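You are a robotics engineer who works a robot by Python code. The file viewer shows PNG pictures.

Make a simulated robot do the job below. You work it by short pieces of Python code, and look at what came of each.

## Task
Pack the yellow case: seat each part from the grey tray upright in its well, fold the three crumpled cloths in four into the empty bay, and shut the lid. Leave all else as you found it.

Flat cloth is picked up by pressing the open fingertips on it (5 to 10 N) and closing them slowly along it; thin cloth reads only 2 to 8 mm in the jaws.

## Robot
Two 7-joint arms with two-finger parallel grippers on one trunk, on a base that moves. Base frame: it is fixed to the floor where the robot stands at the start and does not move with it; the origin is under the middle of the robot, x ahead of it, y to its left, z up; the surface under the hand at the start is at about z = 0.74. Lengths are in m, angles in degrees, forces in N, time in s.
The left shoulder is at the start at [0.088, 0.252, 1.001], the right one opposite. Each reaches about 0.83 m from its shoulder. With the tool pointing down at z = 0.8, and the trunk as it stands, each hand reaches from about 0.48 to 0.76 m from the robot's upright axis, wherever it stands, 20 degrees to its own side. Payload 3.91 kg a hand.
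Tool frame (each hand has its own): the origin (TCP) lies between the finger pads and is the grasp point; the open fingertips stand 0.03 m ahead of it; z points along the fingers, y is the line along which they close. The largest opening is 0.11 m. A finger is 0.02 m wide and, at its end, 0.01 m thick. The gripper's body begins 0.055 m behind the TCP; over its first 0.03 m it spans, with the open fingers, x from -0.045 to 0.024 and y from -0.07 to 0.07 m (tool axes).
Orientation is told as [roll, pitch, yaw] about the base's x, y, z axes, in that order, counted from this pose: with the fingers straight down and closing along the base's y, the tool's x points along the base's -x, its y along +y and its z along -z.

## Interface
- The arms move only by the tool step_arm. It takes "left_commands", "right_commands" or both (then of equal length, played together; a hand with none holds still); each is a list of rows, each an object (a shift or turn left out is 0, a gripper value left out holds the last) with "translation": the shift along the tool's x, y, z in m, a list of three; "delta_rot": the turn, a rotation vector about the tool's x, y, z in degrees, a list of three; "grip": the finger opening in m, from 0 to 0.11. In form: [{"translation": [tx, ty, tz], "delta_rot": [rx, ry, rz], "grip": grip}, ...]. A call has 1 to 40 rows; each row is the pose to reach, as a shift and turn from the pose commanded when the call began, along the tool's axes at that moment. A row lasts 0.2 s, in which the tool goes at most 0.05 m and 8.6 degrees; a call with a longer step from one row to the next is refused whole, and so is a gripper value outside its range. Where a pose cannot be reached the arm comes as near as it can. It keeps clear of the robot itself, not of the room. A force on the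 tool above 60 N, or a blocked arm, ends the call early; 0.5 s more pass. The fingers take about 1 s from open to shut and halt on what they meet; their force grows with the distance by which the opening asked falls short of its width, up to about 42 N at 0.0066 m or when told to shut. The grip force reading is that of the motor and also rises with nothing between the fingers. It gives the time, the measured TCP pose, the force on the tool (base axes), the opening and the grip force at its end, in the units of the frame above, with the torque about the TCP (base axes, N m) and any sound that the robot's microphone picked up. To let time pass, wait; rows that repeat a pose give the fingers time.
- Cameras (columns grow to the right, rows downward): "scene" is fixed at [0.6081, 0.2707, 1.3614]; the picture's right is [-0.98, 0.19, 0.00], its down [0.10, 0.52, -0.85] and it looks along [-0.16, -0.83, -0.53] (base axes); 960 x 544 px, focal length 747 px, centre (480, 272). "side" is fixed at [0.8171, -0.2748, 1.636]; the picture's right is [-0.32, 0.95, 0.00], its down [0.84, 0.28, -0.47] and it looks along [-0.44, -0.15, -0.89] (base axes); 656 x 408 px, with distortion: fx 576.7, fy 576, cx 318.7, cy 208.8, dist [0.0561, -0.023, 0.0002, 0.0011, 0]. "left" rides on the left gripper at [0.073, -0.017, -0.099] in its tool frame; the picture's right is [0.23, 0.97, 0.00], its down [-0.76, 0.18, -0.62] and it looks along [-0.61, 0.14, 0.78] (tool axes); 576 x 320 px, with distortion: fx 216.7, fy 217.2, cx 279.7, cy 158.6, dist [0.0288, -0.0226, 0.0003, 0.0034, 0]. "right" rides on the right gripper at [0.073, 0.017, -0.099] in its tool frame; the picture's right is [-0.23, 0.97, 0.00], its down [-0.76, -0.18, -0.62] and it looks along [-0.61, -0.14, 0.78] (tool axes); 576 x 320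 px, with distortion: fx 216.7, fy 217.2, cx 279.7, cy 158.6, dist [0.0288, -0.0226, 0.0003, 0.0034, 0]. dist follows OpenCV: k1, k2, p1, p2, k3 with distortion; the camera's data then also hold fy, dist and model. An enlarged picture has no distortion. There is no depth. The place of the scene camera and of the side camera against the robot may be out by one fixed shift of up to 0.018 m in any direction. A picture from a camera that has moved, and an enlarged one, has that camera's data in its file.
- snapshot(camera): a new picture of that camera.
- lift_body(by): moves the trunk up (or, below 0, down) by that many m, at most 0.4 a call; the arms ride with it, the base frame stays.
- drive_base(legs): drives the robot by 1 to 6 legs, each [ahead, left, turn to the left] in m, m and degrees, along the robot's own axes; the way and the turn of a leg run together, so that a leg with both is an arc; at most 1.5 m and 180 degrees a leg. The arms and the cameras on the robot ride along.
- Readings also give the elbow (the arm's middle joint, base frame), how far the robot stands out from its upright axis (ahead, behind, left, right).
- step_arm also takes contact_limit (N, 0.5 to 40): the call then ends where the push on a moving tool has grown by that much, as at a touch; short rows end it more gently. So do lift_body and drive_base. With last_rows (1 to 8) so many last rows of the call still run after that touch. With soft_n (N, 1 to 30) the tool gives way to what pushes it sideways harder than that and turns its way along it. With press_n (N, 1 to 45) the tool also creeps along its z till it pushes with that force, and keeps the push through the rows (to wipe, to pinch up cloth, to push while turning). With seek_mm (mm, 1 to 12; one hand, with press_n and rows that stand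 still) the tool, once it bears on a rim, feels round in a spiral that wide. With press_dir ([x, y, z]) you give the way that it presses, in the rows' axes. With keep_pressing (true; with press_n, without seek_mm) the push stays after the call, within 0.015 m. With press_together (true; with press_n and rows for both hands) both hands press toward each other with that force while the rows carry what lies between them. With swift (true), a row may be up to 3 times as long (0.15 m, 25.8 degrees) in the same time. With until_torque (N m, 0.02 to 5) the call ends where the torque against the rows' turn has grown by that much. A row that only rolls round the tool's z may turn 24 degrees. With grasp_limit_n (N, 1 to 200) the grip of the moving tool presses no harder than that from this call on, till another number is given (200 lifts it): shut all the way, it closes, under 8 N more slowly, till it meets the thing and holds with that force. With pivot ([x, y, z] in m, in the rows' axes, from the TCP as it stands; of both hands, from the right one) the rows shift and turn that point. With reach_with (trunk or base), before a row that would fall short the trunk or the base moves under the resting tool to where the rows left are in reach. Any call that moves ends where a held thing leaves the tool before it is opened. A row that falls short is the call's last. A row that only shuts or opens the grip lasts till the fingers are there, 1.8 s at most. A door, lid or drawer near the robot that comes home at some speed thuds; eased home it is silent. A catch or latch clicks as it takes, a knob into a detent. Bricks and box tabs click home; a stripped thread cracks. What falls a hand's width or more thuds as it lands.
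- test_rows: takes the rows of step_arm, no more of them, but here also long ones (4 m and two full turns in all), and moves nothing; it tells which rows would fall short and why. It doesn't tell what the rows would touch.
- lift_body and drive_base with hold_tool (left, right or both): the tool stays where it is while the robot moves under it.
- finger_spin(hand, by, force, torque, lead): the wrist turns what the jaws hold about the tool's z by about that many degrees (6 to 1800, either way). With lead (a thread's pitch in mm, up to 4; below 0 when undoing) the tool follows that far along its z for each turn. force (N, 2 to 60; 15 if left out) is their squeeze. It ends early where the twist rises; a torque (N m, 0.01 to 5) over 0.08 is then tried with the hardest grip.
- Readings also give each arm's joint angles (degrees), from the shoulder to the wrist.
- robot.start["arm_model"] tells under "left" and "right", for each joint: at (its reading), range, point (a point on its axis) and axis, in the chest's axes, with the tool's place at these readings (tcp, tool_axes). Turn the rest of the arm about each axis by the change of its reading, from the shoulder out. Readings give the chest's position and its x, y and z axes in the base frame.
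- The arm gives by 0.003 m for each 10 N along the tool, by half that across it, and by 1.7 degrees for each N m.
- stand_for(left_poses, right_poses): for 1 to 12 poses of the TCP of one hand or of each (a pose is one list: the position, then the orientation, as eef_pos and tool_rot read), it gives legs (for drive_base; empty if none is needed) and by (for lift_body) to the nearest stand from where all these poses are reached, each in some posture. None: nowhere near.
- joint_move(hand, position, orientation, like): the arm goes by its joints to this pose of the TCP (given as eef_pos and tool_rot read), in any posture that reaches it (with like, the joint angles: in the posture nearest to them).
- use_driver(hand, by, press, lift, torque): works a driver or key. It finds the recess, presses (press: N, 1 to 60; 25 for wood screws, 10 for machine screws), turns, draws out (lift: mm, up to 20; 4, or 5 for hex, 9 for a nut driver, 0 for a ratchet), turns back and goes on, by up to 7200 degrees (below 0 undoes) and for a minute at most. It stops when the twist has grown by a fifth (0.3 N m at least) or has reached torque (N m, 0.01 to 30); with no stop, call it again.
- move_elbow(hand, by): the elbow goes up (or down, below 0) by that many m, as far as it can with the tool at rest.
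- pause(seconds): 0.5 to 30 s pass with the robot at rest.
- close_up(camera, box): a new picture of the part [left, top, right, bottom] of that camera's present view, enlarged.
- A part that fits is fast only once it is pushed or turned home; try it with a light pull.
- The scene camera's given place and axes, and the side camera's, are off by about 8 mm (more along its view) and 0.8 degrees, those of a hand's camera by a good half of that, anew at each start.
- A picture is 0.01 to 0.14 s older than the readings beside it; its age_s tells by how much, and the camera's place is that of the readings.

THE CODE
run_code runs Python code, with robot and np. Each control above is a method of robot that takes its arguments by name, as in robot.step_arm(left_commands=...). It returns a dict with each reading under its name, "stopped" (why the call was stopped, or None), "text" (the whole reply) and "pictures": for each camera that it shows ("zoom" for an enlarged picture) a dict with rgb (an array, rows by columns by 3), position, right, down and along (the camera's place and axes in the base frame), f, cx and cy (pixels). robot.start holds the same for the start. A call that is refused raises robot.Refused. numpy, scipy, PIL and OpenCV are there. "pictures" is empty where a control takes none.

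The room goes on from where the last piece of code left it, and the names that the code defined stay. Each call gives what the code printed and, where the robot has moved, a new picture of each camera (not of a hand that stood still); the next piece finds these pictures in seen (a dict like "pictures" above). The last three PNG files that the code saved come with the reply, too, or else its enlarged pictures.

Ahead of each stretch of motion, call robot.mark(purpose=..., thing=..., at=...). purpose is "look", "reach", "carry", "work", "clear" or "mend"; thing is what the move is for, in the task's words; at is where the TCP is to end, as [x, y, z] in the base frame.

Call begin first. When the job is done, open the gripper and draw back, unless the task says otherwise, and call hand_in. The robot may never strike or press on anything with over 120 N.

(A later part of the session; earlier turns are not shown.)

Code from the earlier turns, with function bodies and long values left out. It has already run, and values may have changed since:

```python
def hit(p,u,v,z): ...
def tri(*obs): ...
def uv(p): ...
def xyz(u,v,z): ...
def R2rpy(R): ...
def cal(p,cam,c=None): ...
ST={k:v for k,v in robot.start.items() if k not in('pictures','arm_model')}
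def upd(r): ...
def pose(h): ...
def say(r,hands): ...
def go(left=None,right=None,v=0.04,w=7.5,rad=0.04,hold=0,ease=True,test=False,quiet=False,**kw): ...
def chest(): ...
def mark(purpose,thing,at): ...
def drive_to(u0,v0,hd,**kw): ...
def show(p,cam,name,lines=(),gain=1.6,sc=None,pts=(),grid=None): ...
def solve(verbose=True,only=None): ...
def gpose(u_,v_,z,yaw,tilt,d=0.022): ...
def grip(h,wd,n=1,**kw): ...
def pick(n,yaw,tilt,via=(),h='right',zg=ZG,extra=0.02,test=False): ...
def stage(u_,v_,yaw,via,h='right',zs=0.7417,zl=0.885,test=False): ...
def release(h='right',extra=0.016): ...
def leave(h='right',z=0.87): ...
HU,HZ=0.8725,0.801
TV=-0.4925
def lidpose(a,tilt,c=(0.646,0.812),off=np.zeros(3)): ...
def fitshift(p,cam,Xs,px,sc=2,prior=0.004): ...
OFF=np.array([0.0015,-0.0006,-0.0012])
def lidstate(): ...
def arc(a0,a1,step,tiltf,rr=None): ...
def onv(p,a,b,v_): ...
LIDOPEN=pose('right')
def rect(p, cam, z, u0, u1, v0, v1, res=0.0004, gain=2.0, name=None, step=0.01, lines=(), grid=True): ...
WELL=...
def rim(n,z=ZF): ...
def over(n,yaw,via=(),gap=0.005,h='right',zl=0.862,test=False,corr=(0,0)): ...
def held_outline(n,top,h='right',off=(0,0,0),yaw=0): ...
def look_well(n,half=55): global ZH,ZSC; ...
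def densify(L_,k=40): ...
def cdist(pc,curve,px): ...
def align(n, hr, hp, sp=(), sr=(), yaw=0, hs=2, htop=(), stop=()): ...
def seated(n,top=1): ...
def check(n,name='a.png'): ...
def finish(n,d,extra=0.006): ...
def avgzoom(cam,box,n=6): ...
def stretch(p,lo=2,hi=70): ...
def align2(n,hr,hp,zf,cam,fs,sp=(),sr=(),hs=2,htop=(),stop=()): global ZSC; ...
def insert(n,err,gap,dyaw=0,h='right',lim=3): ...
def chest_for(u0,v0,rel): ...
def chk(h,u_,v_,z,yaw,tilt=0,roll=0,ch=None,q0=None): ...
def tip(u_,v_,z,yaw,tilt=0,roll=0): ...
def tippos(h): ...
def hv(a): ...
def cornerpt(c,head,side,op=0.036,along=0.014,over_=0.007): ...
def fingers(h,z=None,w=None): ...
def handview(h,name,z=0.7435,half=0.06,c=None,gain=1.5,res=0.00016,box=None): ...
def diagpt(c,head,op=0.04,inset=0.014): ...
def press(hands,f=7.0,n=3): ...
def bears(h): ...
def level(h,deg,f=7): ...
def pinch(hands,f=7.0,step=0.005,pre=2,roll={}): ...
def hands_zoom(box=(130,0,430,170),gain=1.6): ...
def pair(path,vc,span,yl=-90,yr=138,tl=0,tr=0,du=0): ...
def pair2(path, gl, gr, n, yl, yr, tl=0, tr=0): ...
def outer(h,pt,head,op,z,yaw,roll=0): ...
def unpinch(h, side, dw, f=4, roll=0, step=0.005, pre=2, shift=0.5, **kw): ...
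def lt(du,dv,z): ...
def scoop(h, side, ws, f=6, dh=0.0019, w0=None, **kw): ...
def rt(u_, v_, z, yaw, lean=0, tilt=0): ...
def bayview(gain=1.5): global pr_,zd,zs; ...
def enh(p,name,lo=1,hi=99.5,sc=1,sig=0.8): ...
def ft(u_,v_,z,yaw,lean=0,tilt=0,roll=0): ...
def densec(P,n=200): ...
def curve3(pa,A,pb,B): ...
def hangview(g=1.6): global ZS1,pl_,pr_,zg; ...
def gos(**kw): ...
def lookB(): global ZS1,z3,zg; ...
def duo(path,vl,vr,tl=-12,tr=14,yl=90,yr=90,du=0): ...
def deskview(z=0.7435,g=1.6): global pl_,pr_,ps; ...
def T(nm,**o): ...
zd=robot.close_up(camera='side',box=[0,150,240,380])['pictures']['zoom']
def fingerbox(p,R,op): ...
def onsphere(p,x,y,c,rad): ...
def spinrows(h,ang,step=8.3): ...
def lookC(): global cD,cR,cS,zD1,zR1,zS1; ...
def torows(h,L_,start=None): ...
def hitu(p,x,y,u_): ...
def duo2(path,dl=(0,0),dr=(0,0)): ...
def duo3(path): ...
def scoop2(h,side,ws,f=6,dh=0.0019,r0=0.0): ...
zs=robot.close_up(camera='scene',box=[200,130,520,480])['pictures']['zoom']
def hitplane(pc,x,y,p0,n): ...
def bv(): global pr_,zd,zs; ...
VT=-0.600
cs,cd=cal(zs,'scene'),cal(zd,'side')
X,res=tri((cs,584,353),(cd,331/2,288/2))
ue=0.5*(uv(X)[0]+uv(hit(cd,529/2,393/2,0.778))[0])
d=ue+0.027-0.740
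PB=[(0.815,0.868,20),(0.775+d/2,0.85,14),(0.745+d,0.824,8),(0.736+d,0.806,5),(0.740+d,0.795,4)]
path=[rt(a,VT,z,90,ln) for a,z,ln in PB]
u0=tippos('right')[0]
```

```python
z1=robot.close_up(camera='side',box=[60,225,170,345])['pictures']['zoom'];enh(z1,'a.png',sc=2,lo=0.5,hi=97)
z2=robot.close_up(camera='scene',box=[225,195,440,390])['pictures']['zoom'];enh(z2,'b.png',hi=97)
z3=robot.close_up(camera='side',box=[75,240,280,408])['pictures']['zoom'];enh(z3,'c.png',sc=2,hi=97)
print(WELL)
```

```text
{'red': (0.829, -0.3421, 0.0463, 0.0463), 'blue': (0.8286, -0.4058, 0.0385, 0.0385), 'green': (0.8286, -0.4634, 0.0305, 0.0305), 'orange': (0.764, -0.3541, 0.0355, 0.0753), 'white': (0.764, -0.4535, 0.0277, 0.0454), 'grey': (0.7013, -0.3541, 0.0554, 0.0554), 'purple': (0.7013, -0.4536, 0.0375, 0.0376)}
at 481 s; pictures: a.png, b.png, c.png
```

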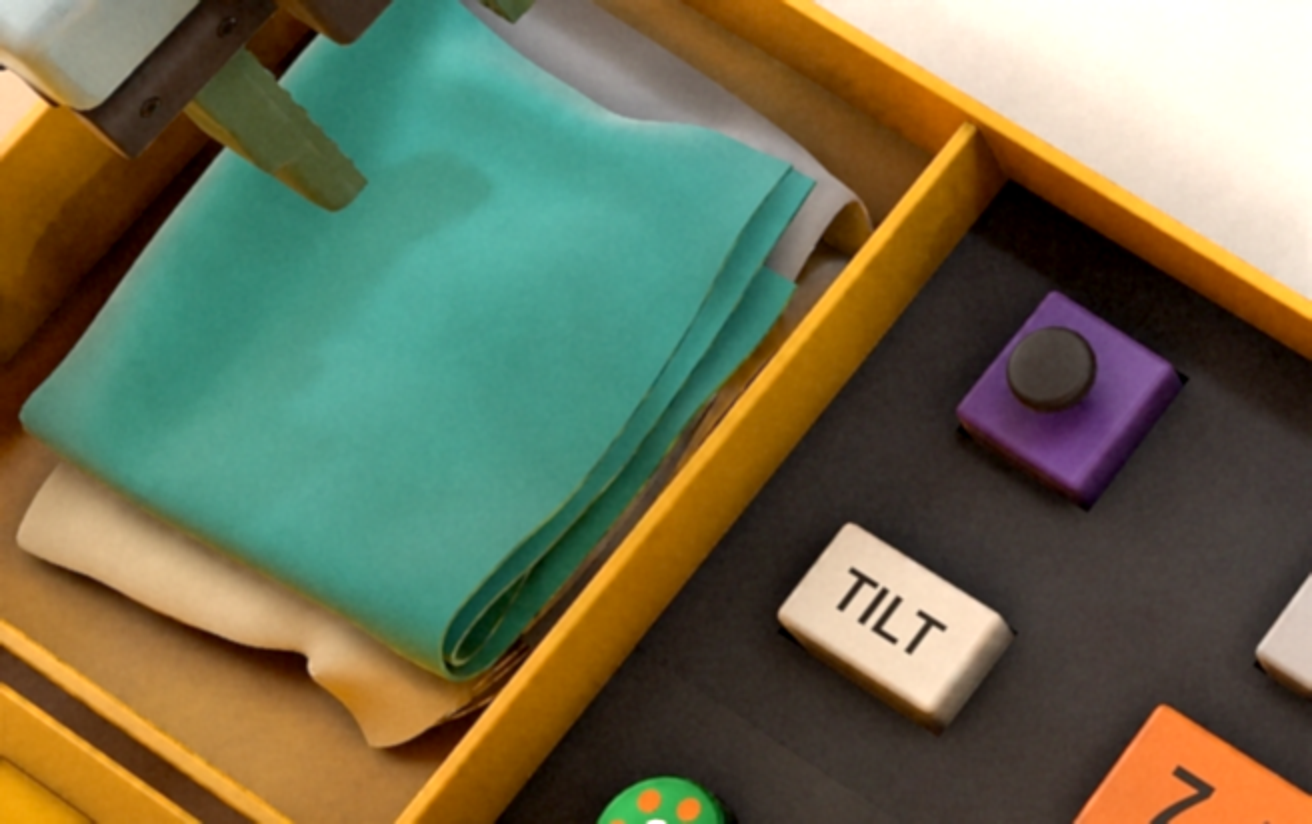

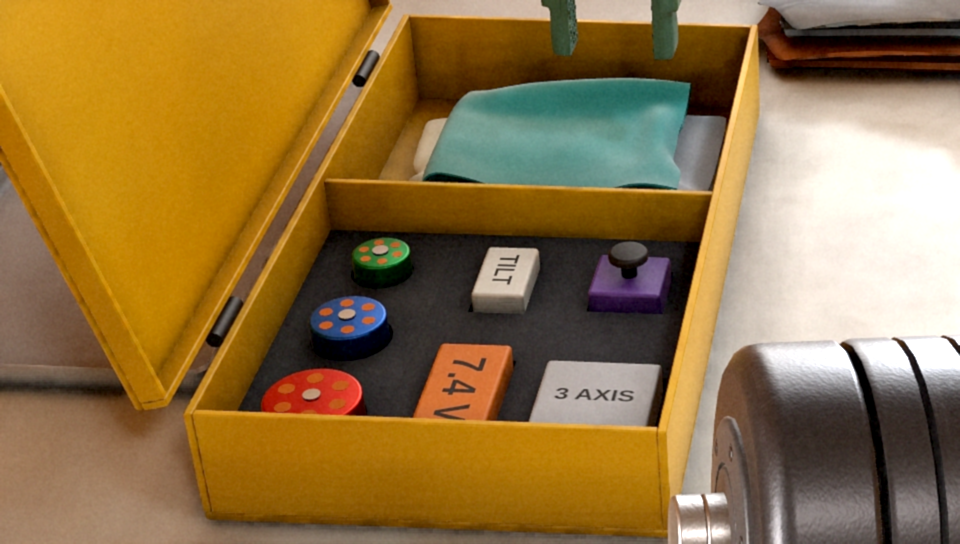

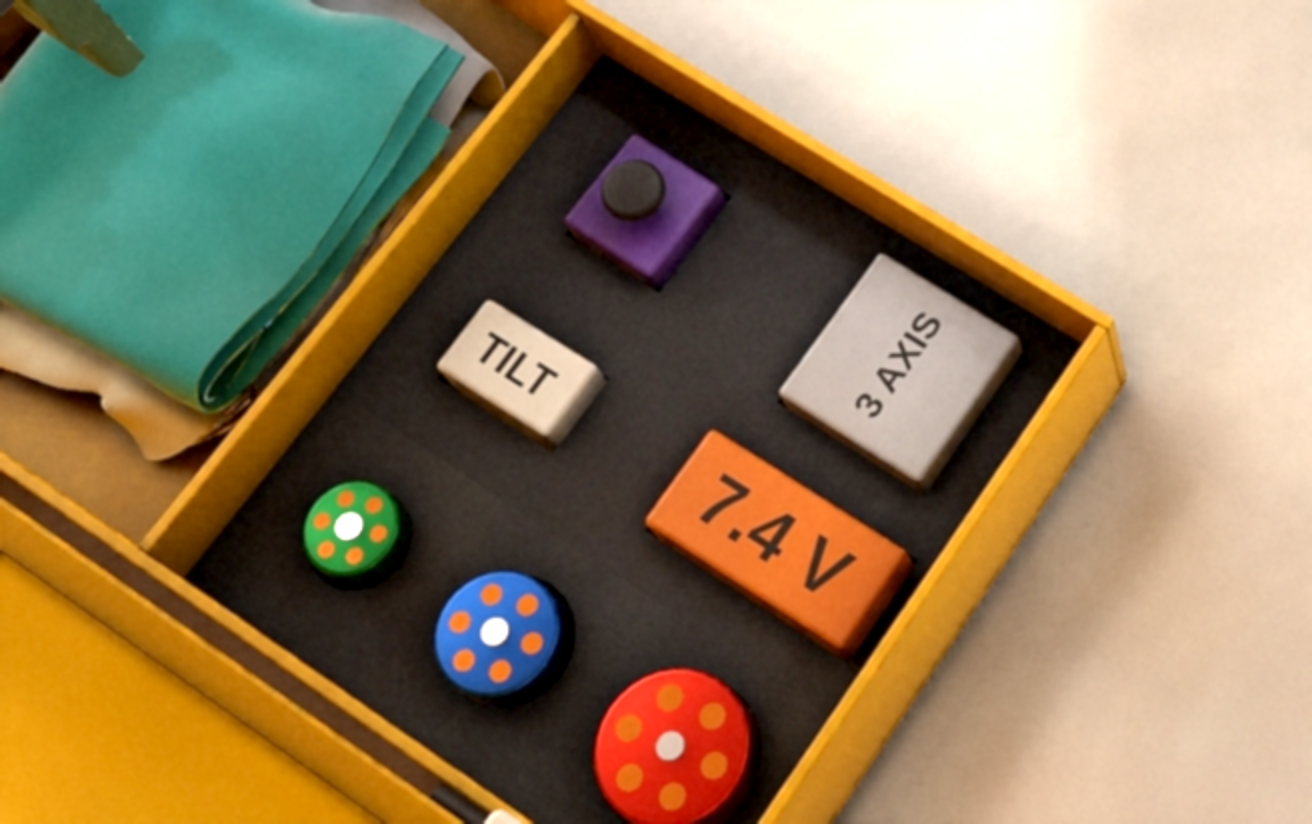

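```python
print(ST['stands out'],ST['trunk travel left (down, up)'],ST['robot x, y, heading'],uv(chest()[0]))
print(HU,HZ,TV,OFF)
p,R=LIDOPEN;g=uv(p+0.022*R[:,2]);print('grasp pt open',g,np.degrees(np.arctan2(g[2]-HZ,HU-g[0]))-2.8,np.hypot(g[2]-HZ,HU-g[0]))
def plist(P): return [float(x) for x in list(P[0])+list(R2rpy(P[1]))]
Ps=[(LIDOPEN[0]+[0,0,0.035],LIDOPEN[1]),LIDOPEN]+[lidpose(a,4*a/105,off=OFF) for a in (90,60,30,0)]
s=robot.stand_for(right_poses=[plist(P) for P in Ps]);print(s['text'])
zt=robot.close_up(camera='scene',box=[120,50,320,220])['pictures']['zoom'];show(zt,'scene','a.png',pts=[xyz(*g),xyz(g[0],g[1]+0.04,g[2]),xyz(g[0],g[1]-0.04,g[2])],gain=1.8)
```

```text
[0.64, 0.32, 0.57, 0.6] [-0.271, 0.243] [0.1139, -0.1395, -12.6] [ 0.2125 -0.1112  1.0236]
0.8725 0.801 -0.4925 [ 0.0015 -0.0006 -0.0012]
grasp pt open [ 0.9445 -0.4929  1.0227] 105.20494657558062 0.2330641352411348
legs: [[0.15, -0.075, 0.0], [0.0, 0.0, 15.0]]
by: 0.2
at 481 s; pictures: scene, side, a.png
```

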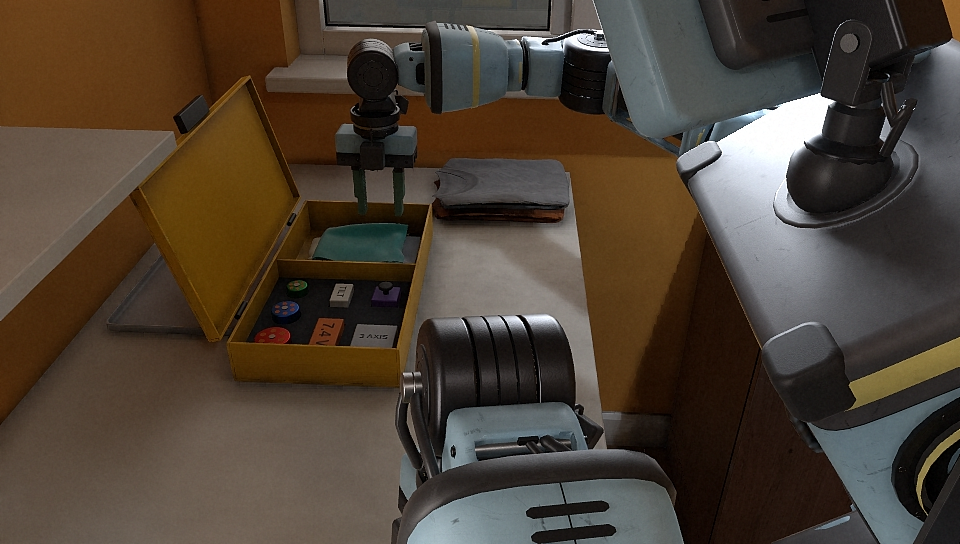

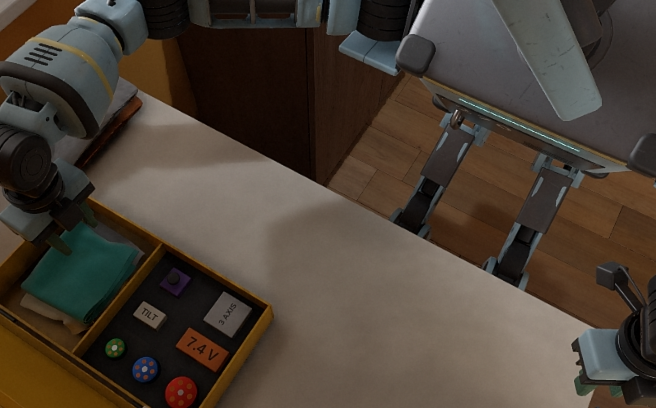

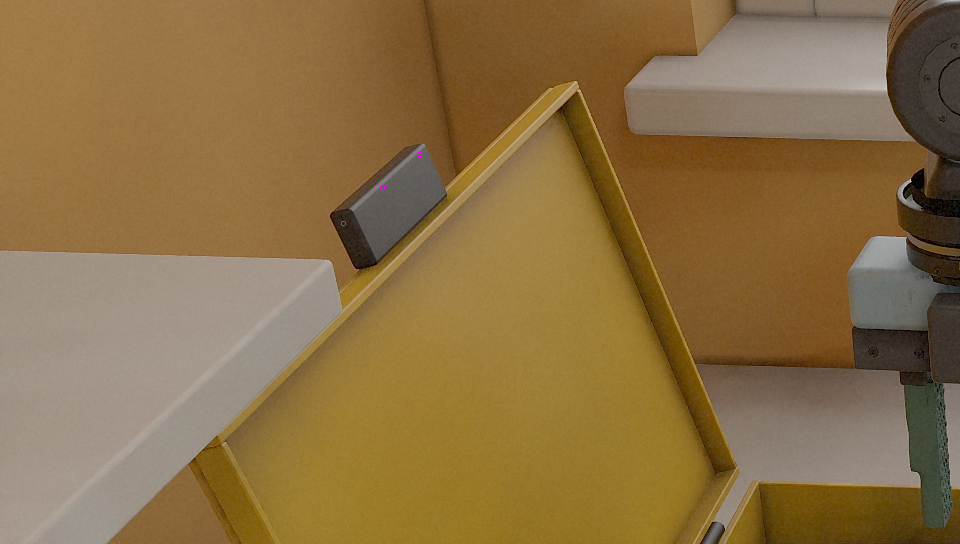

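```python
mark('reach','lid of the yellow case',LIDOPEN[0])
r=gos(right=[tip(0.725,-0.56,0.93,62,1)+(0.098,),tip(0.703,-0.401,1.06,-8,4)],w=8.2)
r=drive_to(0.264,-0.283,-4.6)
pr_=robot.snapshot(camera='right')['pictures']['right']
zt=robot.close_up(camera='right',box=[150,0,420,180])['pictures']['zoom']
show(zt,'right','a.png',lines=fingerbox(*LIDOPEN,0.098),pts=[xyz(*g),xyz(g[0],g[1]+0.04,g[2]),xyz(g[0],g[1]-0.04,g[2])],gain=1.8)
go(right=[(LIDOPEN[0]+[0,0,0.035],LIDOPEN[1]),LIDOPEN],test=True)
```

```text
14 rows: every row is in reach
t=484.2 right uvz=[ 0.7015 -0.4015  1.0906] rpy=[ 0.2 -3.9 -8.2] F=[ 0.2 -0.1 -1.1] w=0.0977 gf=0.1 el=[ 0.45 -0.56  1.16] | 
   > right joints allow a turn about the tool's z of: [120.0, -220.0]
t=486.6 left uvz=[0.6445 0.0003 0.9101] rpy=[ 0.3 -5.1 38.6] F=[ 0.4 -0.   0.5] w=0.0300 gf=0.1 el=[0.49 0.26 1.03] | right uvz=[ 0.8635 -0.4927  1.0909] rpy=[ 0.2 -3.9  0.6] F=[ 0.   0.3 -0.8] w=0.0977 gf=0.1 el=[ 0.64 -0.69  1.16] | 
base [ 0.2656 -0.2877  0.    ] -4.1 chest [ 0.337  -0.2775  1.0221]
4 rows: every row is in reach
at 487 s; pictures: scene, right, left, side, a.png
```

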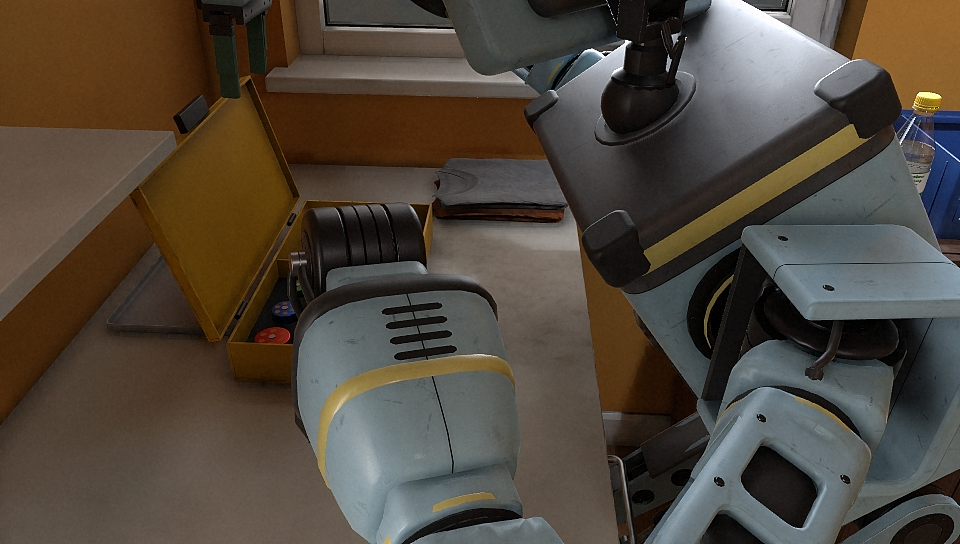

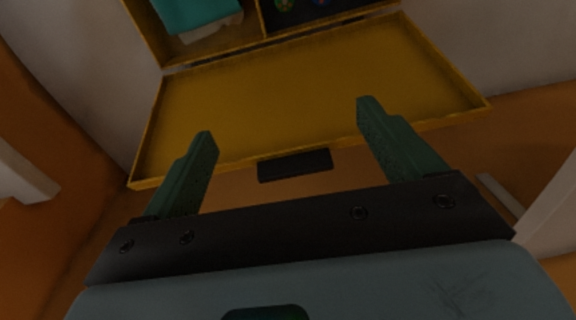

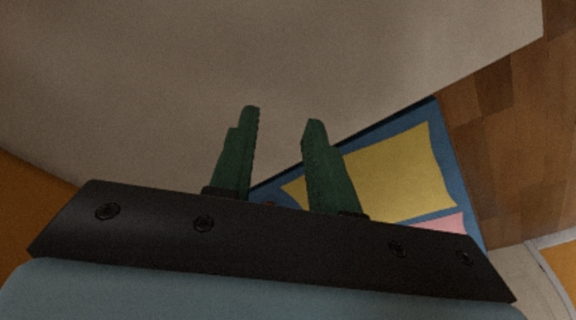

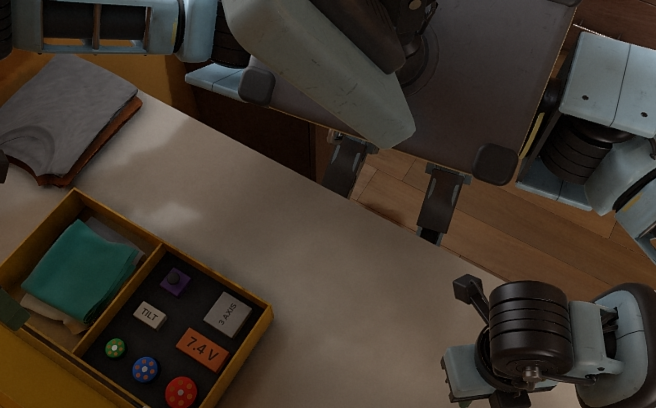

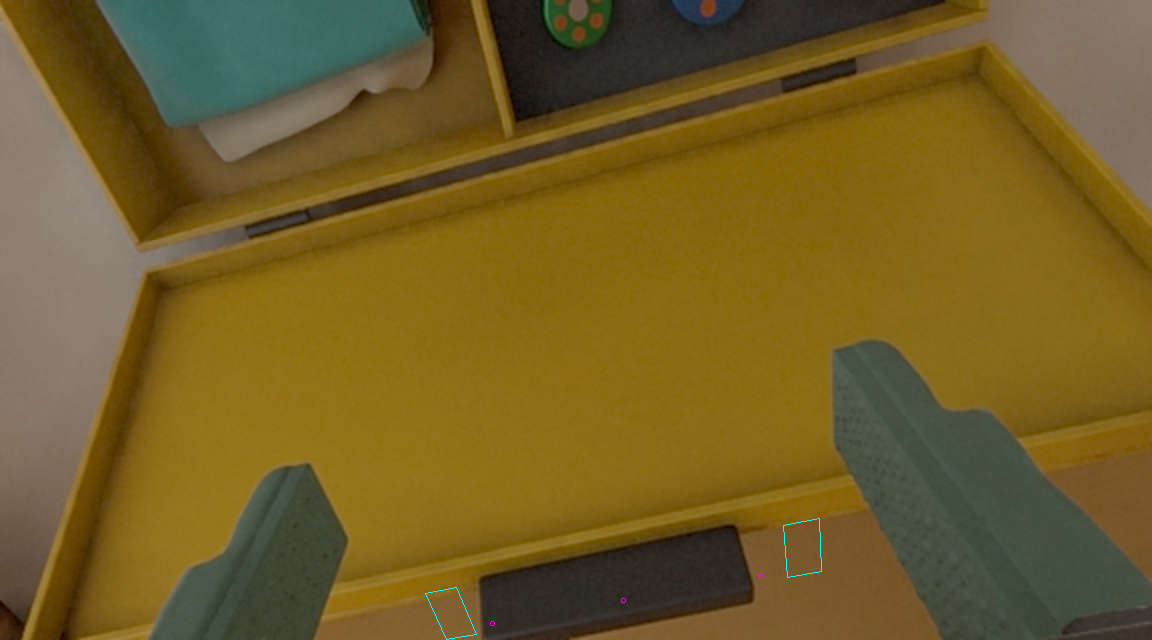

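```python
zt=robot.close_up(camera='right',box=[235,125,355,200])['pictures']['zoom'];enh(zt,'a.png',sc=2,hi=80)
zs=robot.close_up(camera='scene',box=[150,70,260,150])['pictures']['zoom'];enh(zs,'b.png',hi=90)
```

```text
at 487 s; pictures: a.png, b.png
```

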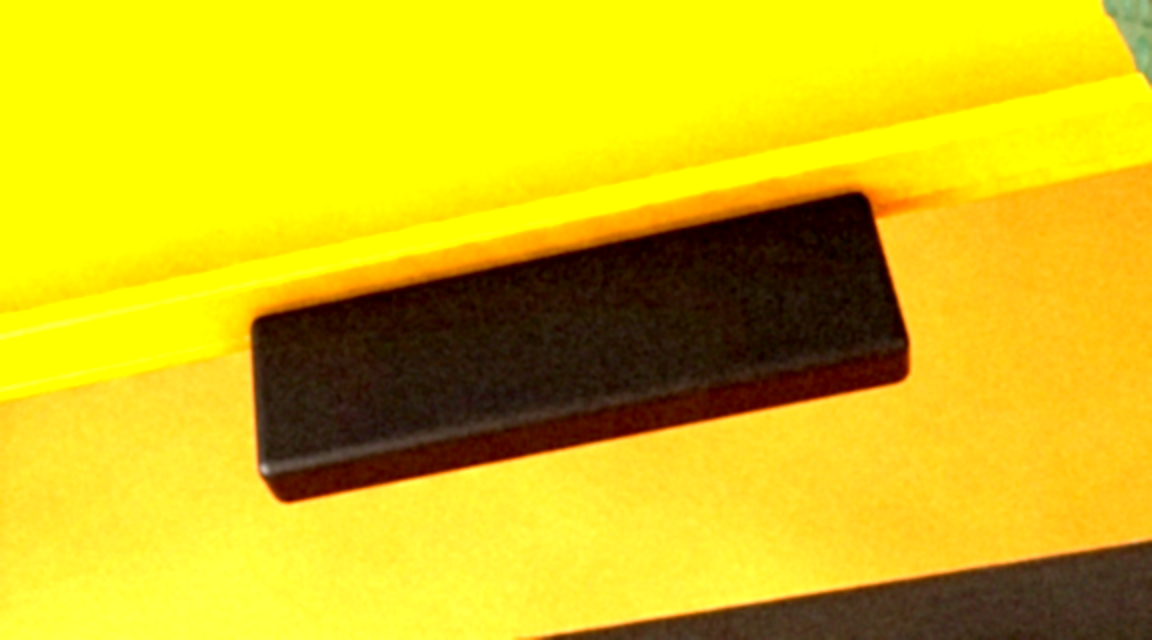

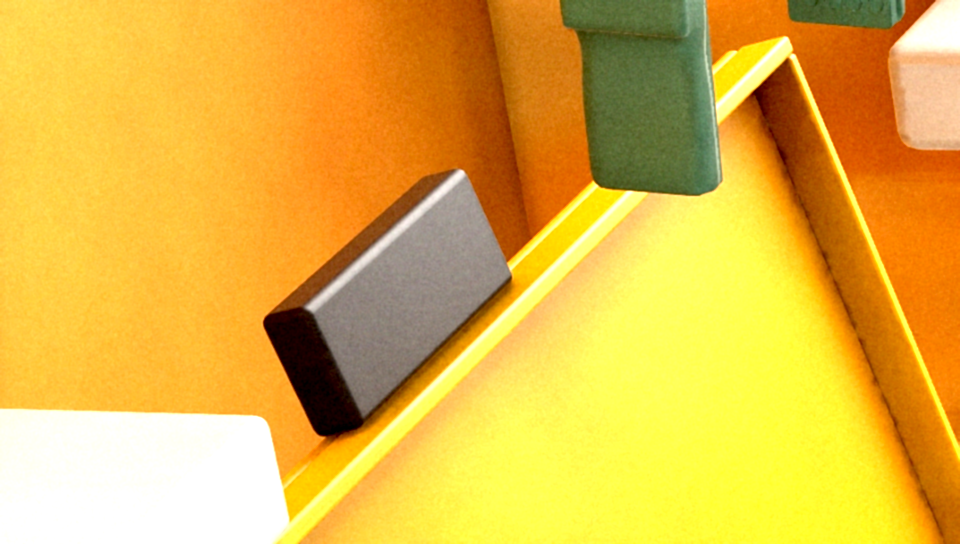

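```python
cr,cs=cal(zt,'right'),cal(zs,'scene');Q={}
for nm,a,b in [('-v top front',(260,470),(463,168)),('+v top front',(909,340),(308,308)),('-v bot front',(250,319),(513,279)),('+v bot front',(868,191),(364,426)),('-v top back',(280,504),(426,175)),('+v top back',(911,378),(262,318))]:
    X,res=tri((cr,a[0]/2,a[1]/2),(cs,*b));Q[nm]=uv(X);print(nm,uv(X),res)
p,R=pose('right')
for s,q in [(1,(593,186)),(1,(703,196))]:
    print('finger corner by scene',uv(hitplane(cs,*q,p+R[:,1]*(0.049+0.01),R[:,1])))
print('told',uv(p+R@[-0.01,0.059,0.03]),uv(p+R@[0.01,0.059,0.03]))
top=(Q['-v top front']+Q['+v top front'])/2;bot=(Q['-v bot front']+Q['+v bot front'])/2
e=(top-bot);print('len',np.linalg.norm(e),'lean',np.degrees(np.arctan2(e[0],e[2])))
er=np.array([np.sin(np.radians(15)),0,np.cos(np.radians(15))]);et=np.array([np.cos(np.radians(15)),0,-np.sin(np.radians(15))])
gp=top-0.009*er+0.005*et;print('grasp',gp,np.degrees(np.arctan2(gp[2]-HZ,HU-gp[0]))-2.8,np.hypot(gp[2]-HZ,HU-gp[0]))
```

```text
-v top front [ 0.9442 -0.5359  1.0273] [0.0015, 0.0015]
+v top front [ 0.9422 -0.4558  1.0278] [0.0007, 0.0007]
-v bot front [ 0.9391 -0.537   1.0047] [0.0016, 0.0016]
+v bot front [ 0.9369 -0.4561  1.0057] [0.0011, 0.0011]
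-v top back [ 0.9518 -0.5357  1.0261] [0.0018, 0.0018]
+v top back [ 0.9509 -0.4556  1.0257] [0.0006, 0.0006]
finger corner by scene [ 0.8765 -0.4334  1.0591]
finger corner by scene [ 0.8576 -0.4336  1.0578]
told [ 0.8749 -0.4335  1.0619] [ 0.8549 -0.4336  1.0605]
len 0.02295333016215591 lean 13.058992008817857
grasp [ 0.9457 -0.4959  1.0176] 105.87852107441847 0.22859857076403076
at 487 s; pictures: none, as the robot has not moved
```

```python
GO=(0.9445,-0.495,1.0215)
PO=gpose(*GO,0,4)
r=gos(right=[gpose(0.935,-0.495,1.058,0,4),gpose(0.9435,-0.495,1.035,0,4)],v=0.025,rad=0.015)
r=go(right=[PO],v=0.005,contact_limit=4)
zt=robot.close_up(camera='right',box=[170,40,410,200])['pictures']['zoom'];enh(zt,'a.png',sc=2,hi=95)
zs=robot.close_up(camera='scene',box=[140,60,260,150])['pictures']['zoom'];enh(zs,'b.png',hi=90)
```

```text
5 rows: every row is in reach
t=487.9 right uvz=[ 0.9422 -0.4953  1.0568] rpy=[-0.1 -4.   0.2] F=[-0.2 -0.  -0.7] w=0.0977 gf=0.1 el=[ 0.68 -0.64  1.14] | 
   > right joints allow a turn about the tool's z of: [140.0, -200.0]
t=489.1 right uvz=[ 0.9435 -0.4955  1.0435] rpy=[ 0.  -4.  -0.3] F=[ 0.   0.3 -0.2] w=0.0977 gf=0.1 el=[ 0.68 -0.64  1.14] | 
   > right joints allow a turn about the tool's z of: [140.0, -200.0]
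at 489 s; pictures: scene, right, side, a.png, b.png
```

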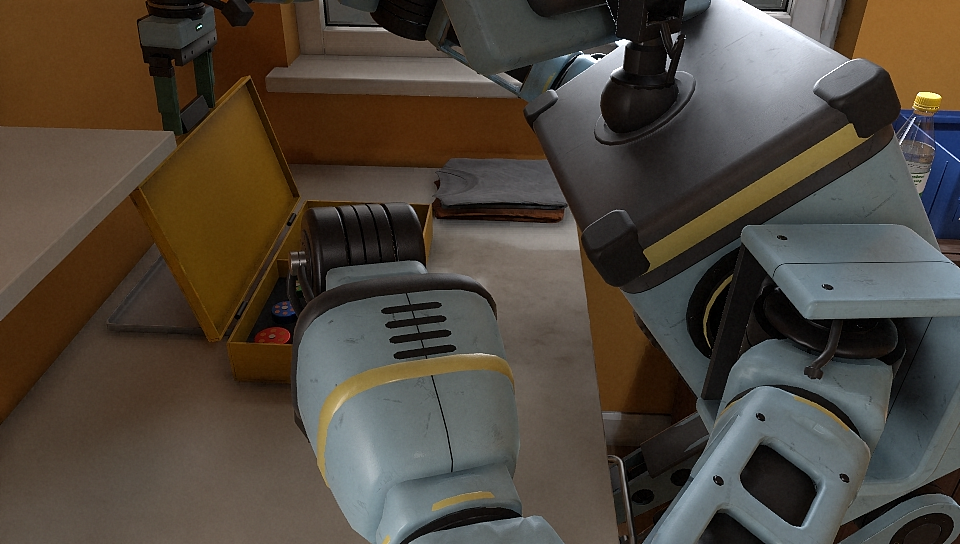

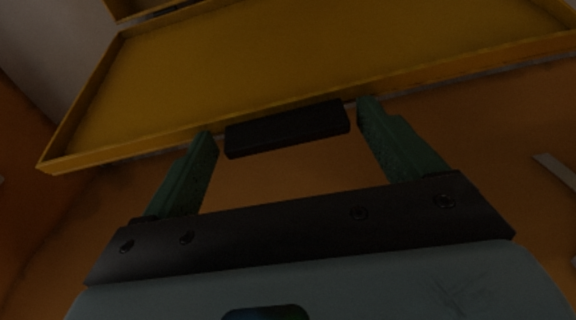

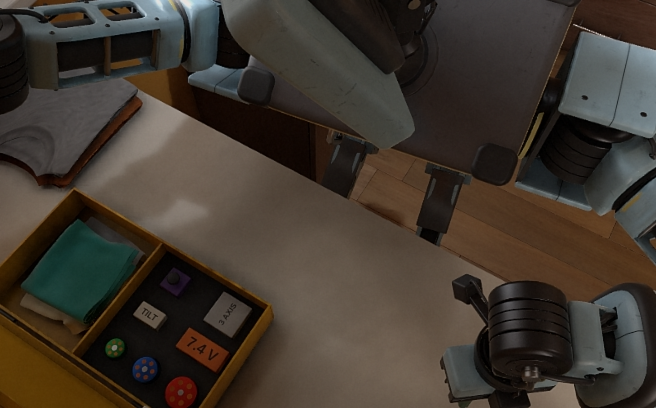

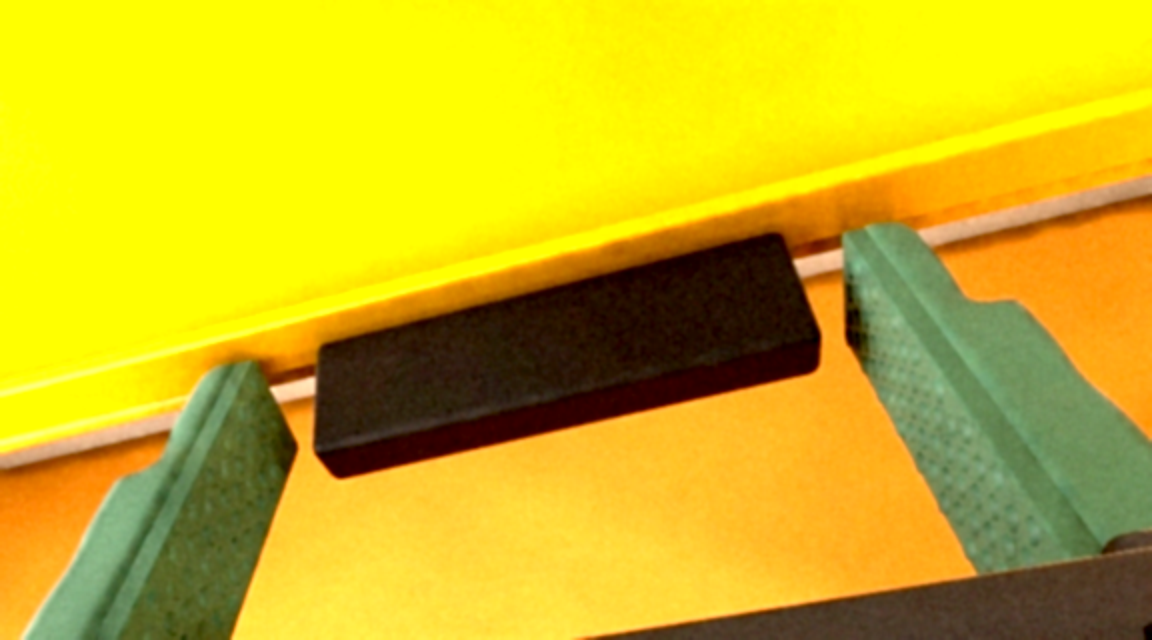

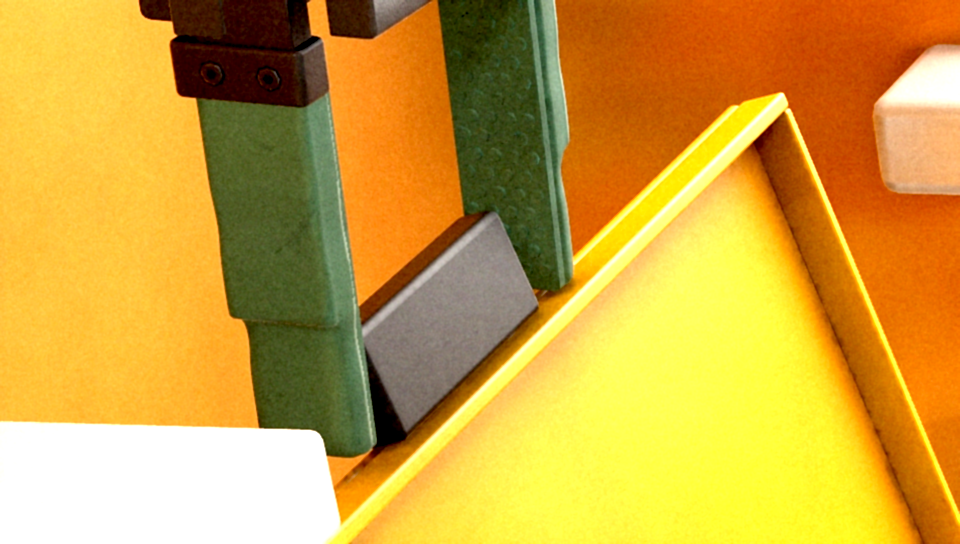

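```python
r=upd(robot.step_arm(right_commands=[{'grip':0.0}],grasp_limit_n=11));say(r,['right'])
assert 0.074<ST['right_gripper_width']<0.084
H2=(0.8755,0.801)
p,R=pose('right');g0=uv(p+0.022*R[:,2]);r0=np.hypot(g0[0]-H2[0],g0[2]-H2[1]);f0=np.degrees(np.arctan2(g0[2]-H2[1],H2[0]-g0[0]));print(g0,r0,f0)
def lp(phi,rr=None,tilt=4):
    rr=rr or r0;t=np.radians(phi);return gpose(H2[0]-rr*np.cos(t),g0[1]+0.0015*(f0-phi)/105,H2[1]+rr*np.sin(t),0,tilt)
mark('work','lid of the yellow case',lp(2.8)[0])
r=gos(right=[lp(x) for x in np.linspace(f0,12,14)[1:]],v=0.026,rad=0.01)
zt=robot.close_up(camera='right',box=[120,0,460,200])['pictures']['zoom'];enh(zt,'a.png',sc=2,hi=97)
zd=robot.close_up(camera='side',box=[0,150,300,408])['pictures']['zoom'];enh(zd,'b.png',sc=2)
```

```text
t=490.7 right uvz=[ 0.9433 -0.4939  1.0435] rpy=[-0.1 -4.1 -0.3] F=[ 0.3  2.8 -0.9] w=0.0806 gf=12.2 el=[ 0.68 -0.64  1.14] | 
   > right joints allow a turn about the tool's z of: [140.0, -200.0]
[ 0.9448 -0.494   1.0216] 0.2311979446075776 107.4513622742932
16 rows: right hand would fall short: row 16 (row 16: joint 4 at its end (1 is at the shoulder); short by 0.01 m and 0.0 degrees; the last pose is in reach with the trunk moved by -0.1 m; with reach_with the robot looks for a place from which the rows are in reach)
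Traceback (most recent call last):
  File "code204", line 8, in <module>
    r=gos(right=[lp(x) for x in np.linspace(f0,12,14)[1:]],v=0.026,rad=0.01)
  File "code141", line 5, in gos
    if 'every row is in reach' not in t['text']: raise RuntimeError('not in reach')
                                                 ^^^^^^^^^^^^^^^^^^^^^^^^^^^^^^^^^^
RuntimeError: not in reach
at 491 s; pictures: scene, right, side
```

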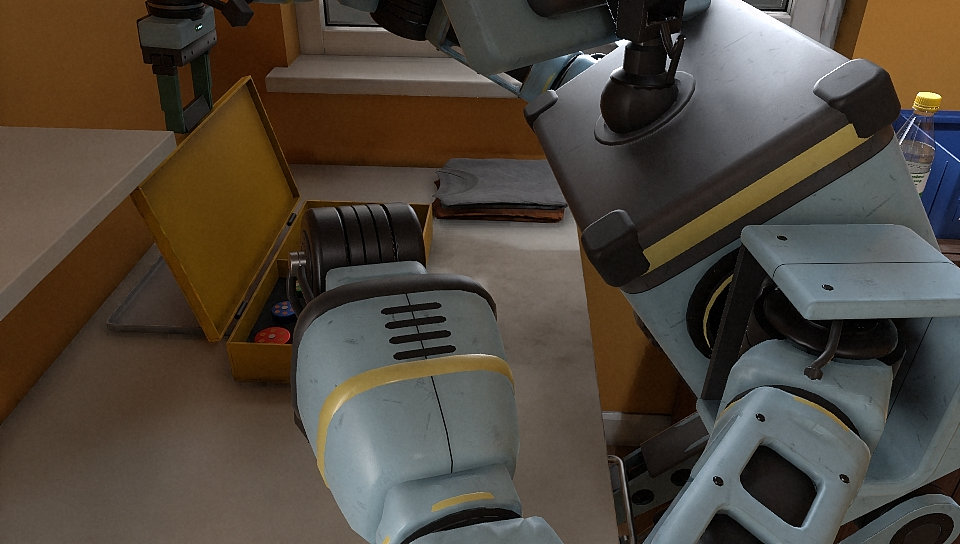

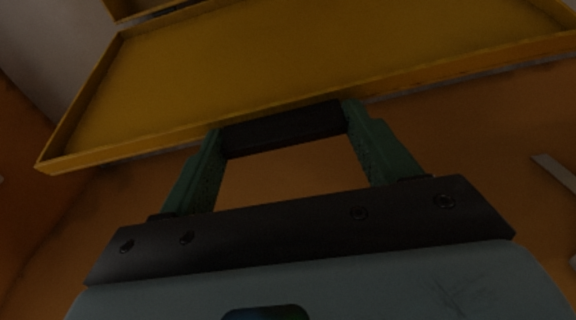

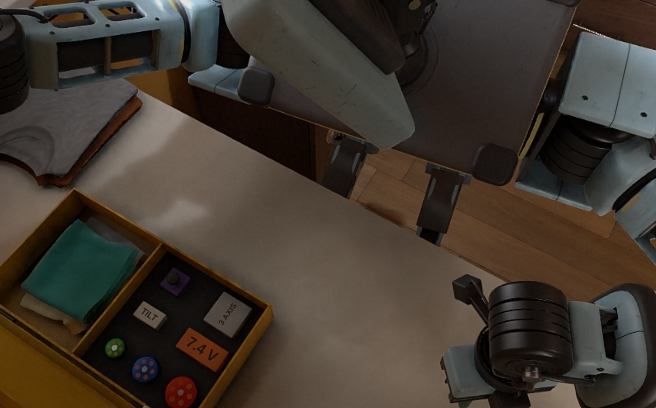

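```python
for tend in (0,-4,-8):
    tf=lambda x,te=tend: float(np.interp(x,[2.8,70],[te,4]))
    print(tend,end=' ');go(right=[lp(x,tilt=tf(x)) for x in np.linspace(f0,1.5,15)[1:]],v=0.026,rad=0.01,test=True)
```

```text
0 18 rows: every row is in reach
-4 18 rows: every row is in reach
-8 18 rows: every row is in reach
at 491 s; pictures: scene, side
```

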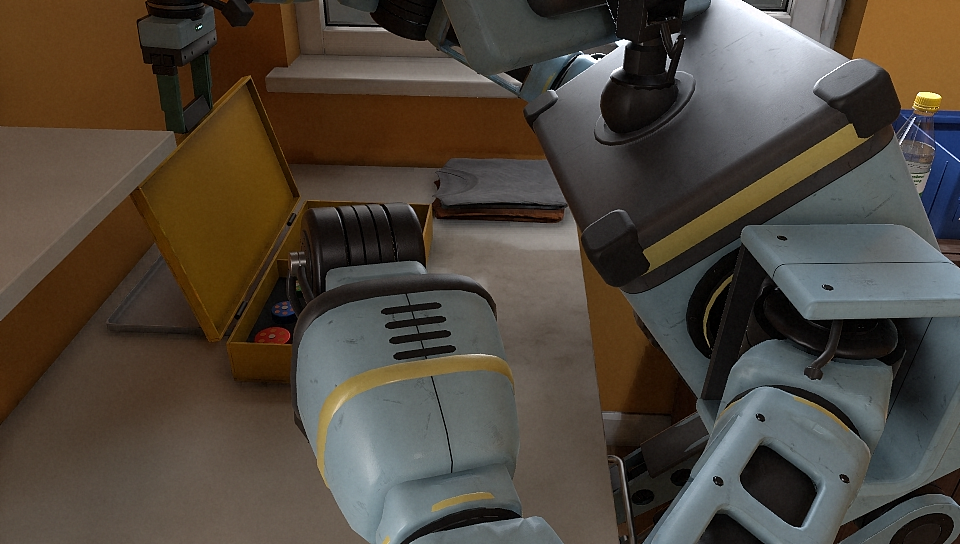

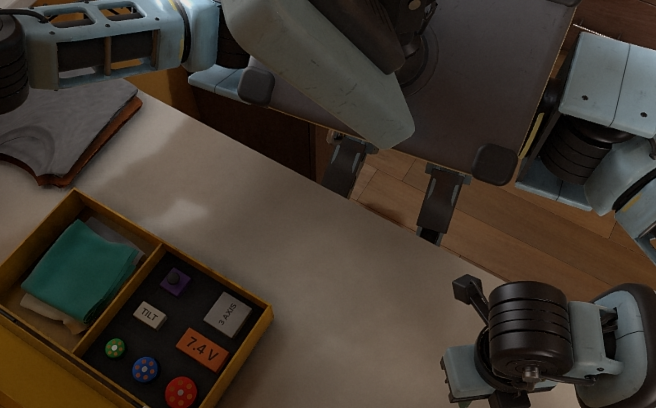

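```python
tf=lambda x: float(np.interp(x,[2.8,70],[-3,4]))
mark('work','lid of the yellow case',lp(2.8)[0])
r=gos(right=[lp(x,tilt=tf(x)) for x in np.linspace(f0,11,14)[1:]],v=0.025,rad=0.01)
zt=robot.close_up(camera='right',box=[120,0,460,200])['pictures']['zoom'];enh(zt,'a.png',sc=2,hi=97)
zd=robot.close_up(camera='side',box=[0,150,300,408])['pictures']['zoom'];enh(zd,'b.png',sc=2)
```

```text
17 rows: every row is in reach
t=494.5 right uvz=[ 0.6492 -0.4945  0.8667] rpy=[0.3 1.5 0.4] F=[ 3.1 -4.3 -2.3] w=0.0802 gf=10.3 el=[ 0.58 -0.8   1.06] | 
   > right joints allow a turn about the tool's z of: [90.0, -250.0]
at 495 s; pictures: scene, right, side, a.png, b.png
```

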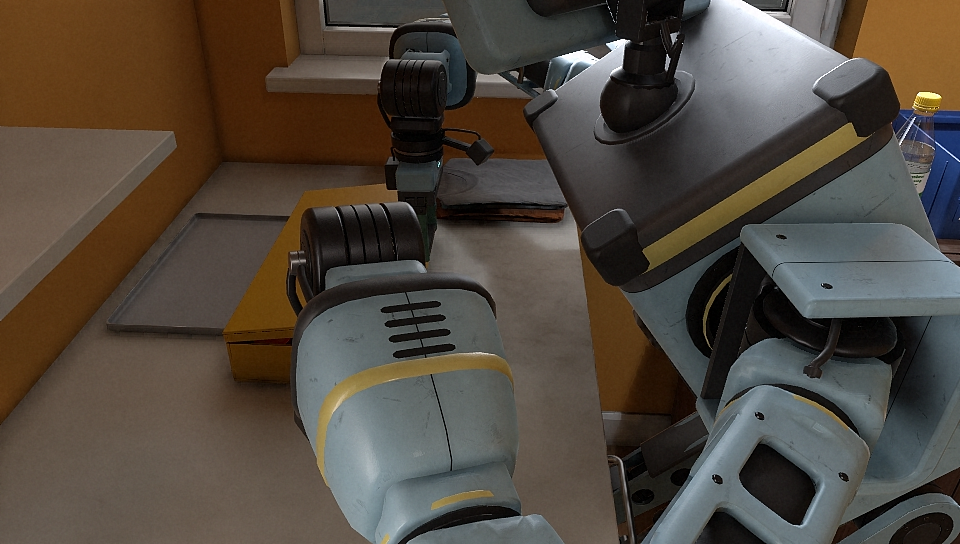

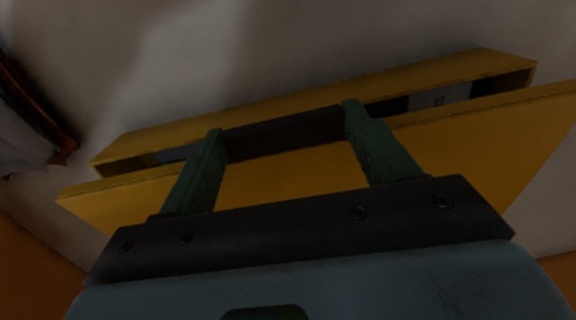

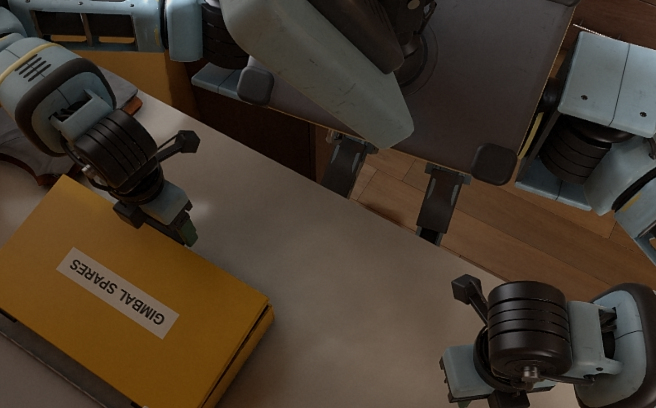

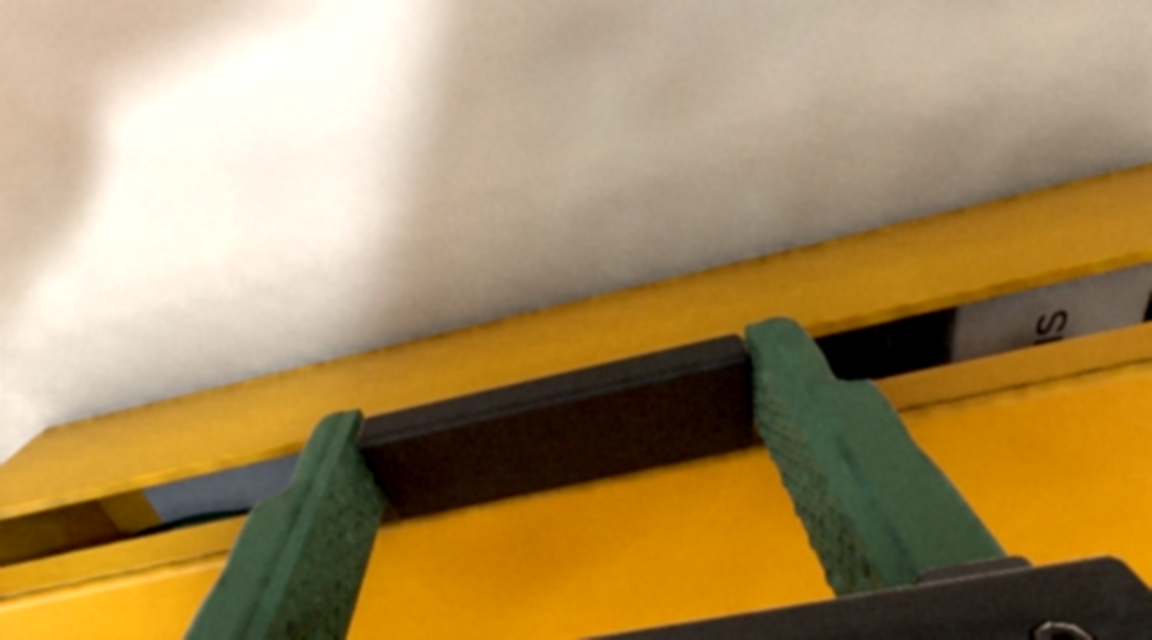

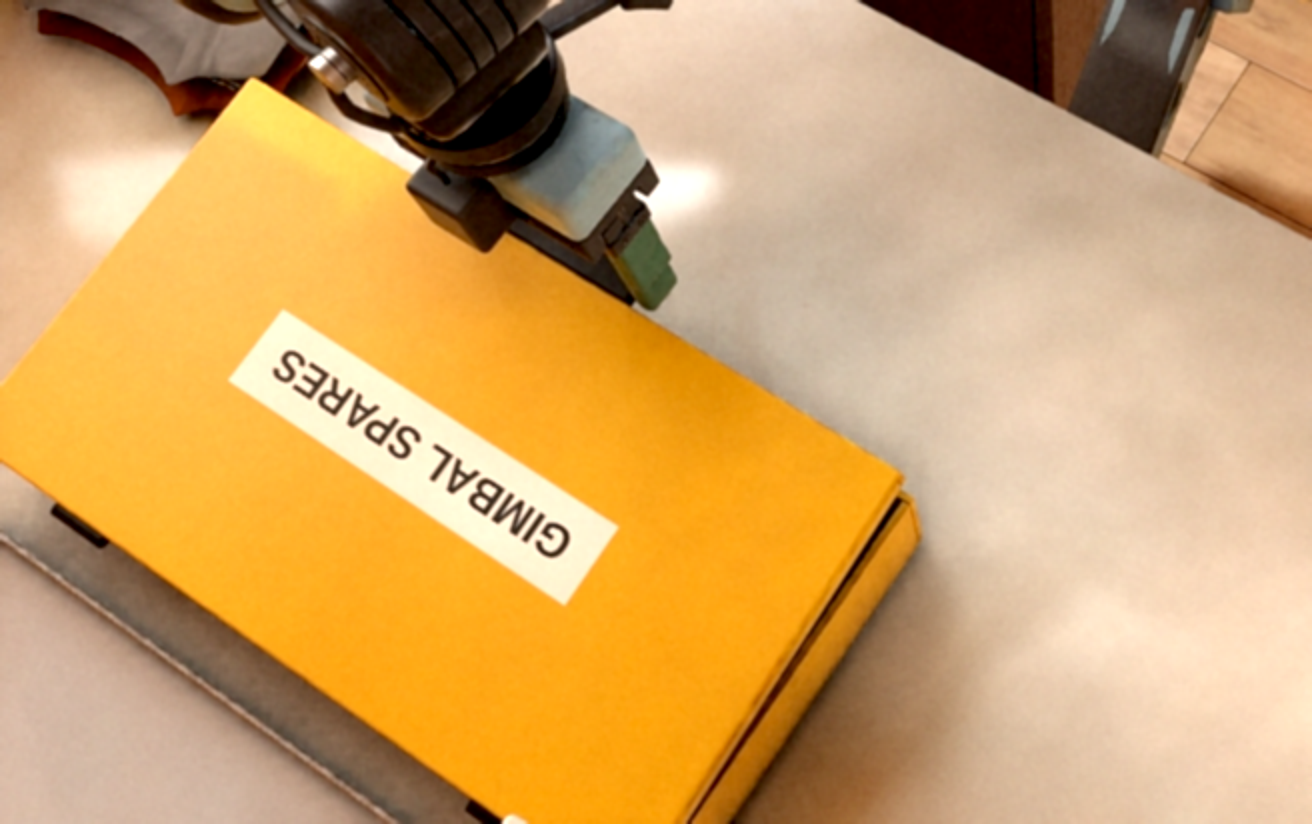

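```python
def lp2(phi,tilt):
    rr=r0-0.001;t=np.radians(phi);return gpose(H2[0]-rr*np.cos(t),-0.4948,H2[1]+rr*np.sin(t),0,tilt)
r=go(right=[lp2(x,tf(x)) for x in (8,5,1.2)],v=0.005,rad=0.003,contact_limit=7)
print(r['text'][-400:])
p,R=pose('right');print(uv(p+0.022*R[:,2]))
zt=robot.close_up(camera='right',box=[0,0,576,220])['pictures']['zoom'];enh(zt,'a.png',sc=2,hi=97)
zs=robot.close_up(camera='scene',box=[200,170,460,400])['pictures']['zoom'];enh(zs,'b.png')
```

```text
t=497.0 STOPPED: stopped in row 10 (right hand): the force on the tool changed by as much as was asked; the commanded pose now lies on the row's line, as far along as the tool got | right uvz=[ 0.6469 -0.4943  0.8356] rpy=[0.3 3.6 0.3] F=[-0.2  0.2 -0.6] w=0.0802 gf=10.3 el=[ 0.59 -0.8   1.04] | 
   > right joints allow a turn about the tool's z of: [90.0, -250.0] / heard: click / stopped in row 10 (right hand): the force on the tool changed by as much as was asked; the commanded pose now lies on the row's line, as far along as the tool got
1, 0.244]
robot x, y, heading: [0.1963, -0.3393, -4.1]
stands out: [0.46, 0.32, 0.57, 0.61]
chest position: [0.2682, -0.3457, 1.0226]
chest axes: [[0.8159, -0.0565, -0.5755], [0.0691, 0.9976, 0.0], [0.5741, -0.0397, 0.8178]]
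heard: click
stopped in row 10 (right hand): the force on the tool changed by as much as was asked; the commanded pose now lies on the row's line, as far along as the tool got
[ 0.6455 -0.4942  0.8136]
at 497 s; pictures: scene, right, side, a.png, b.png
```

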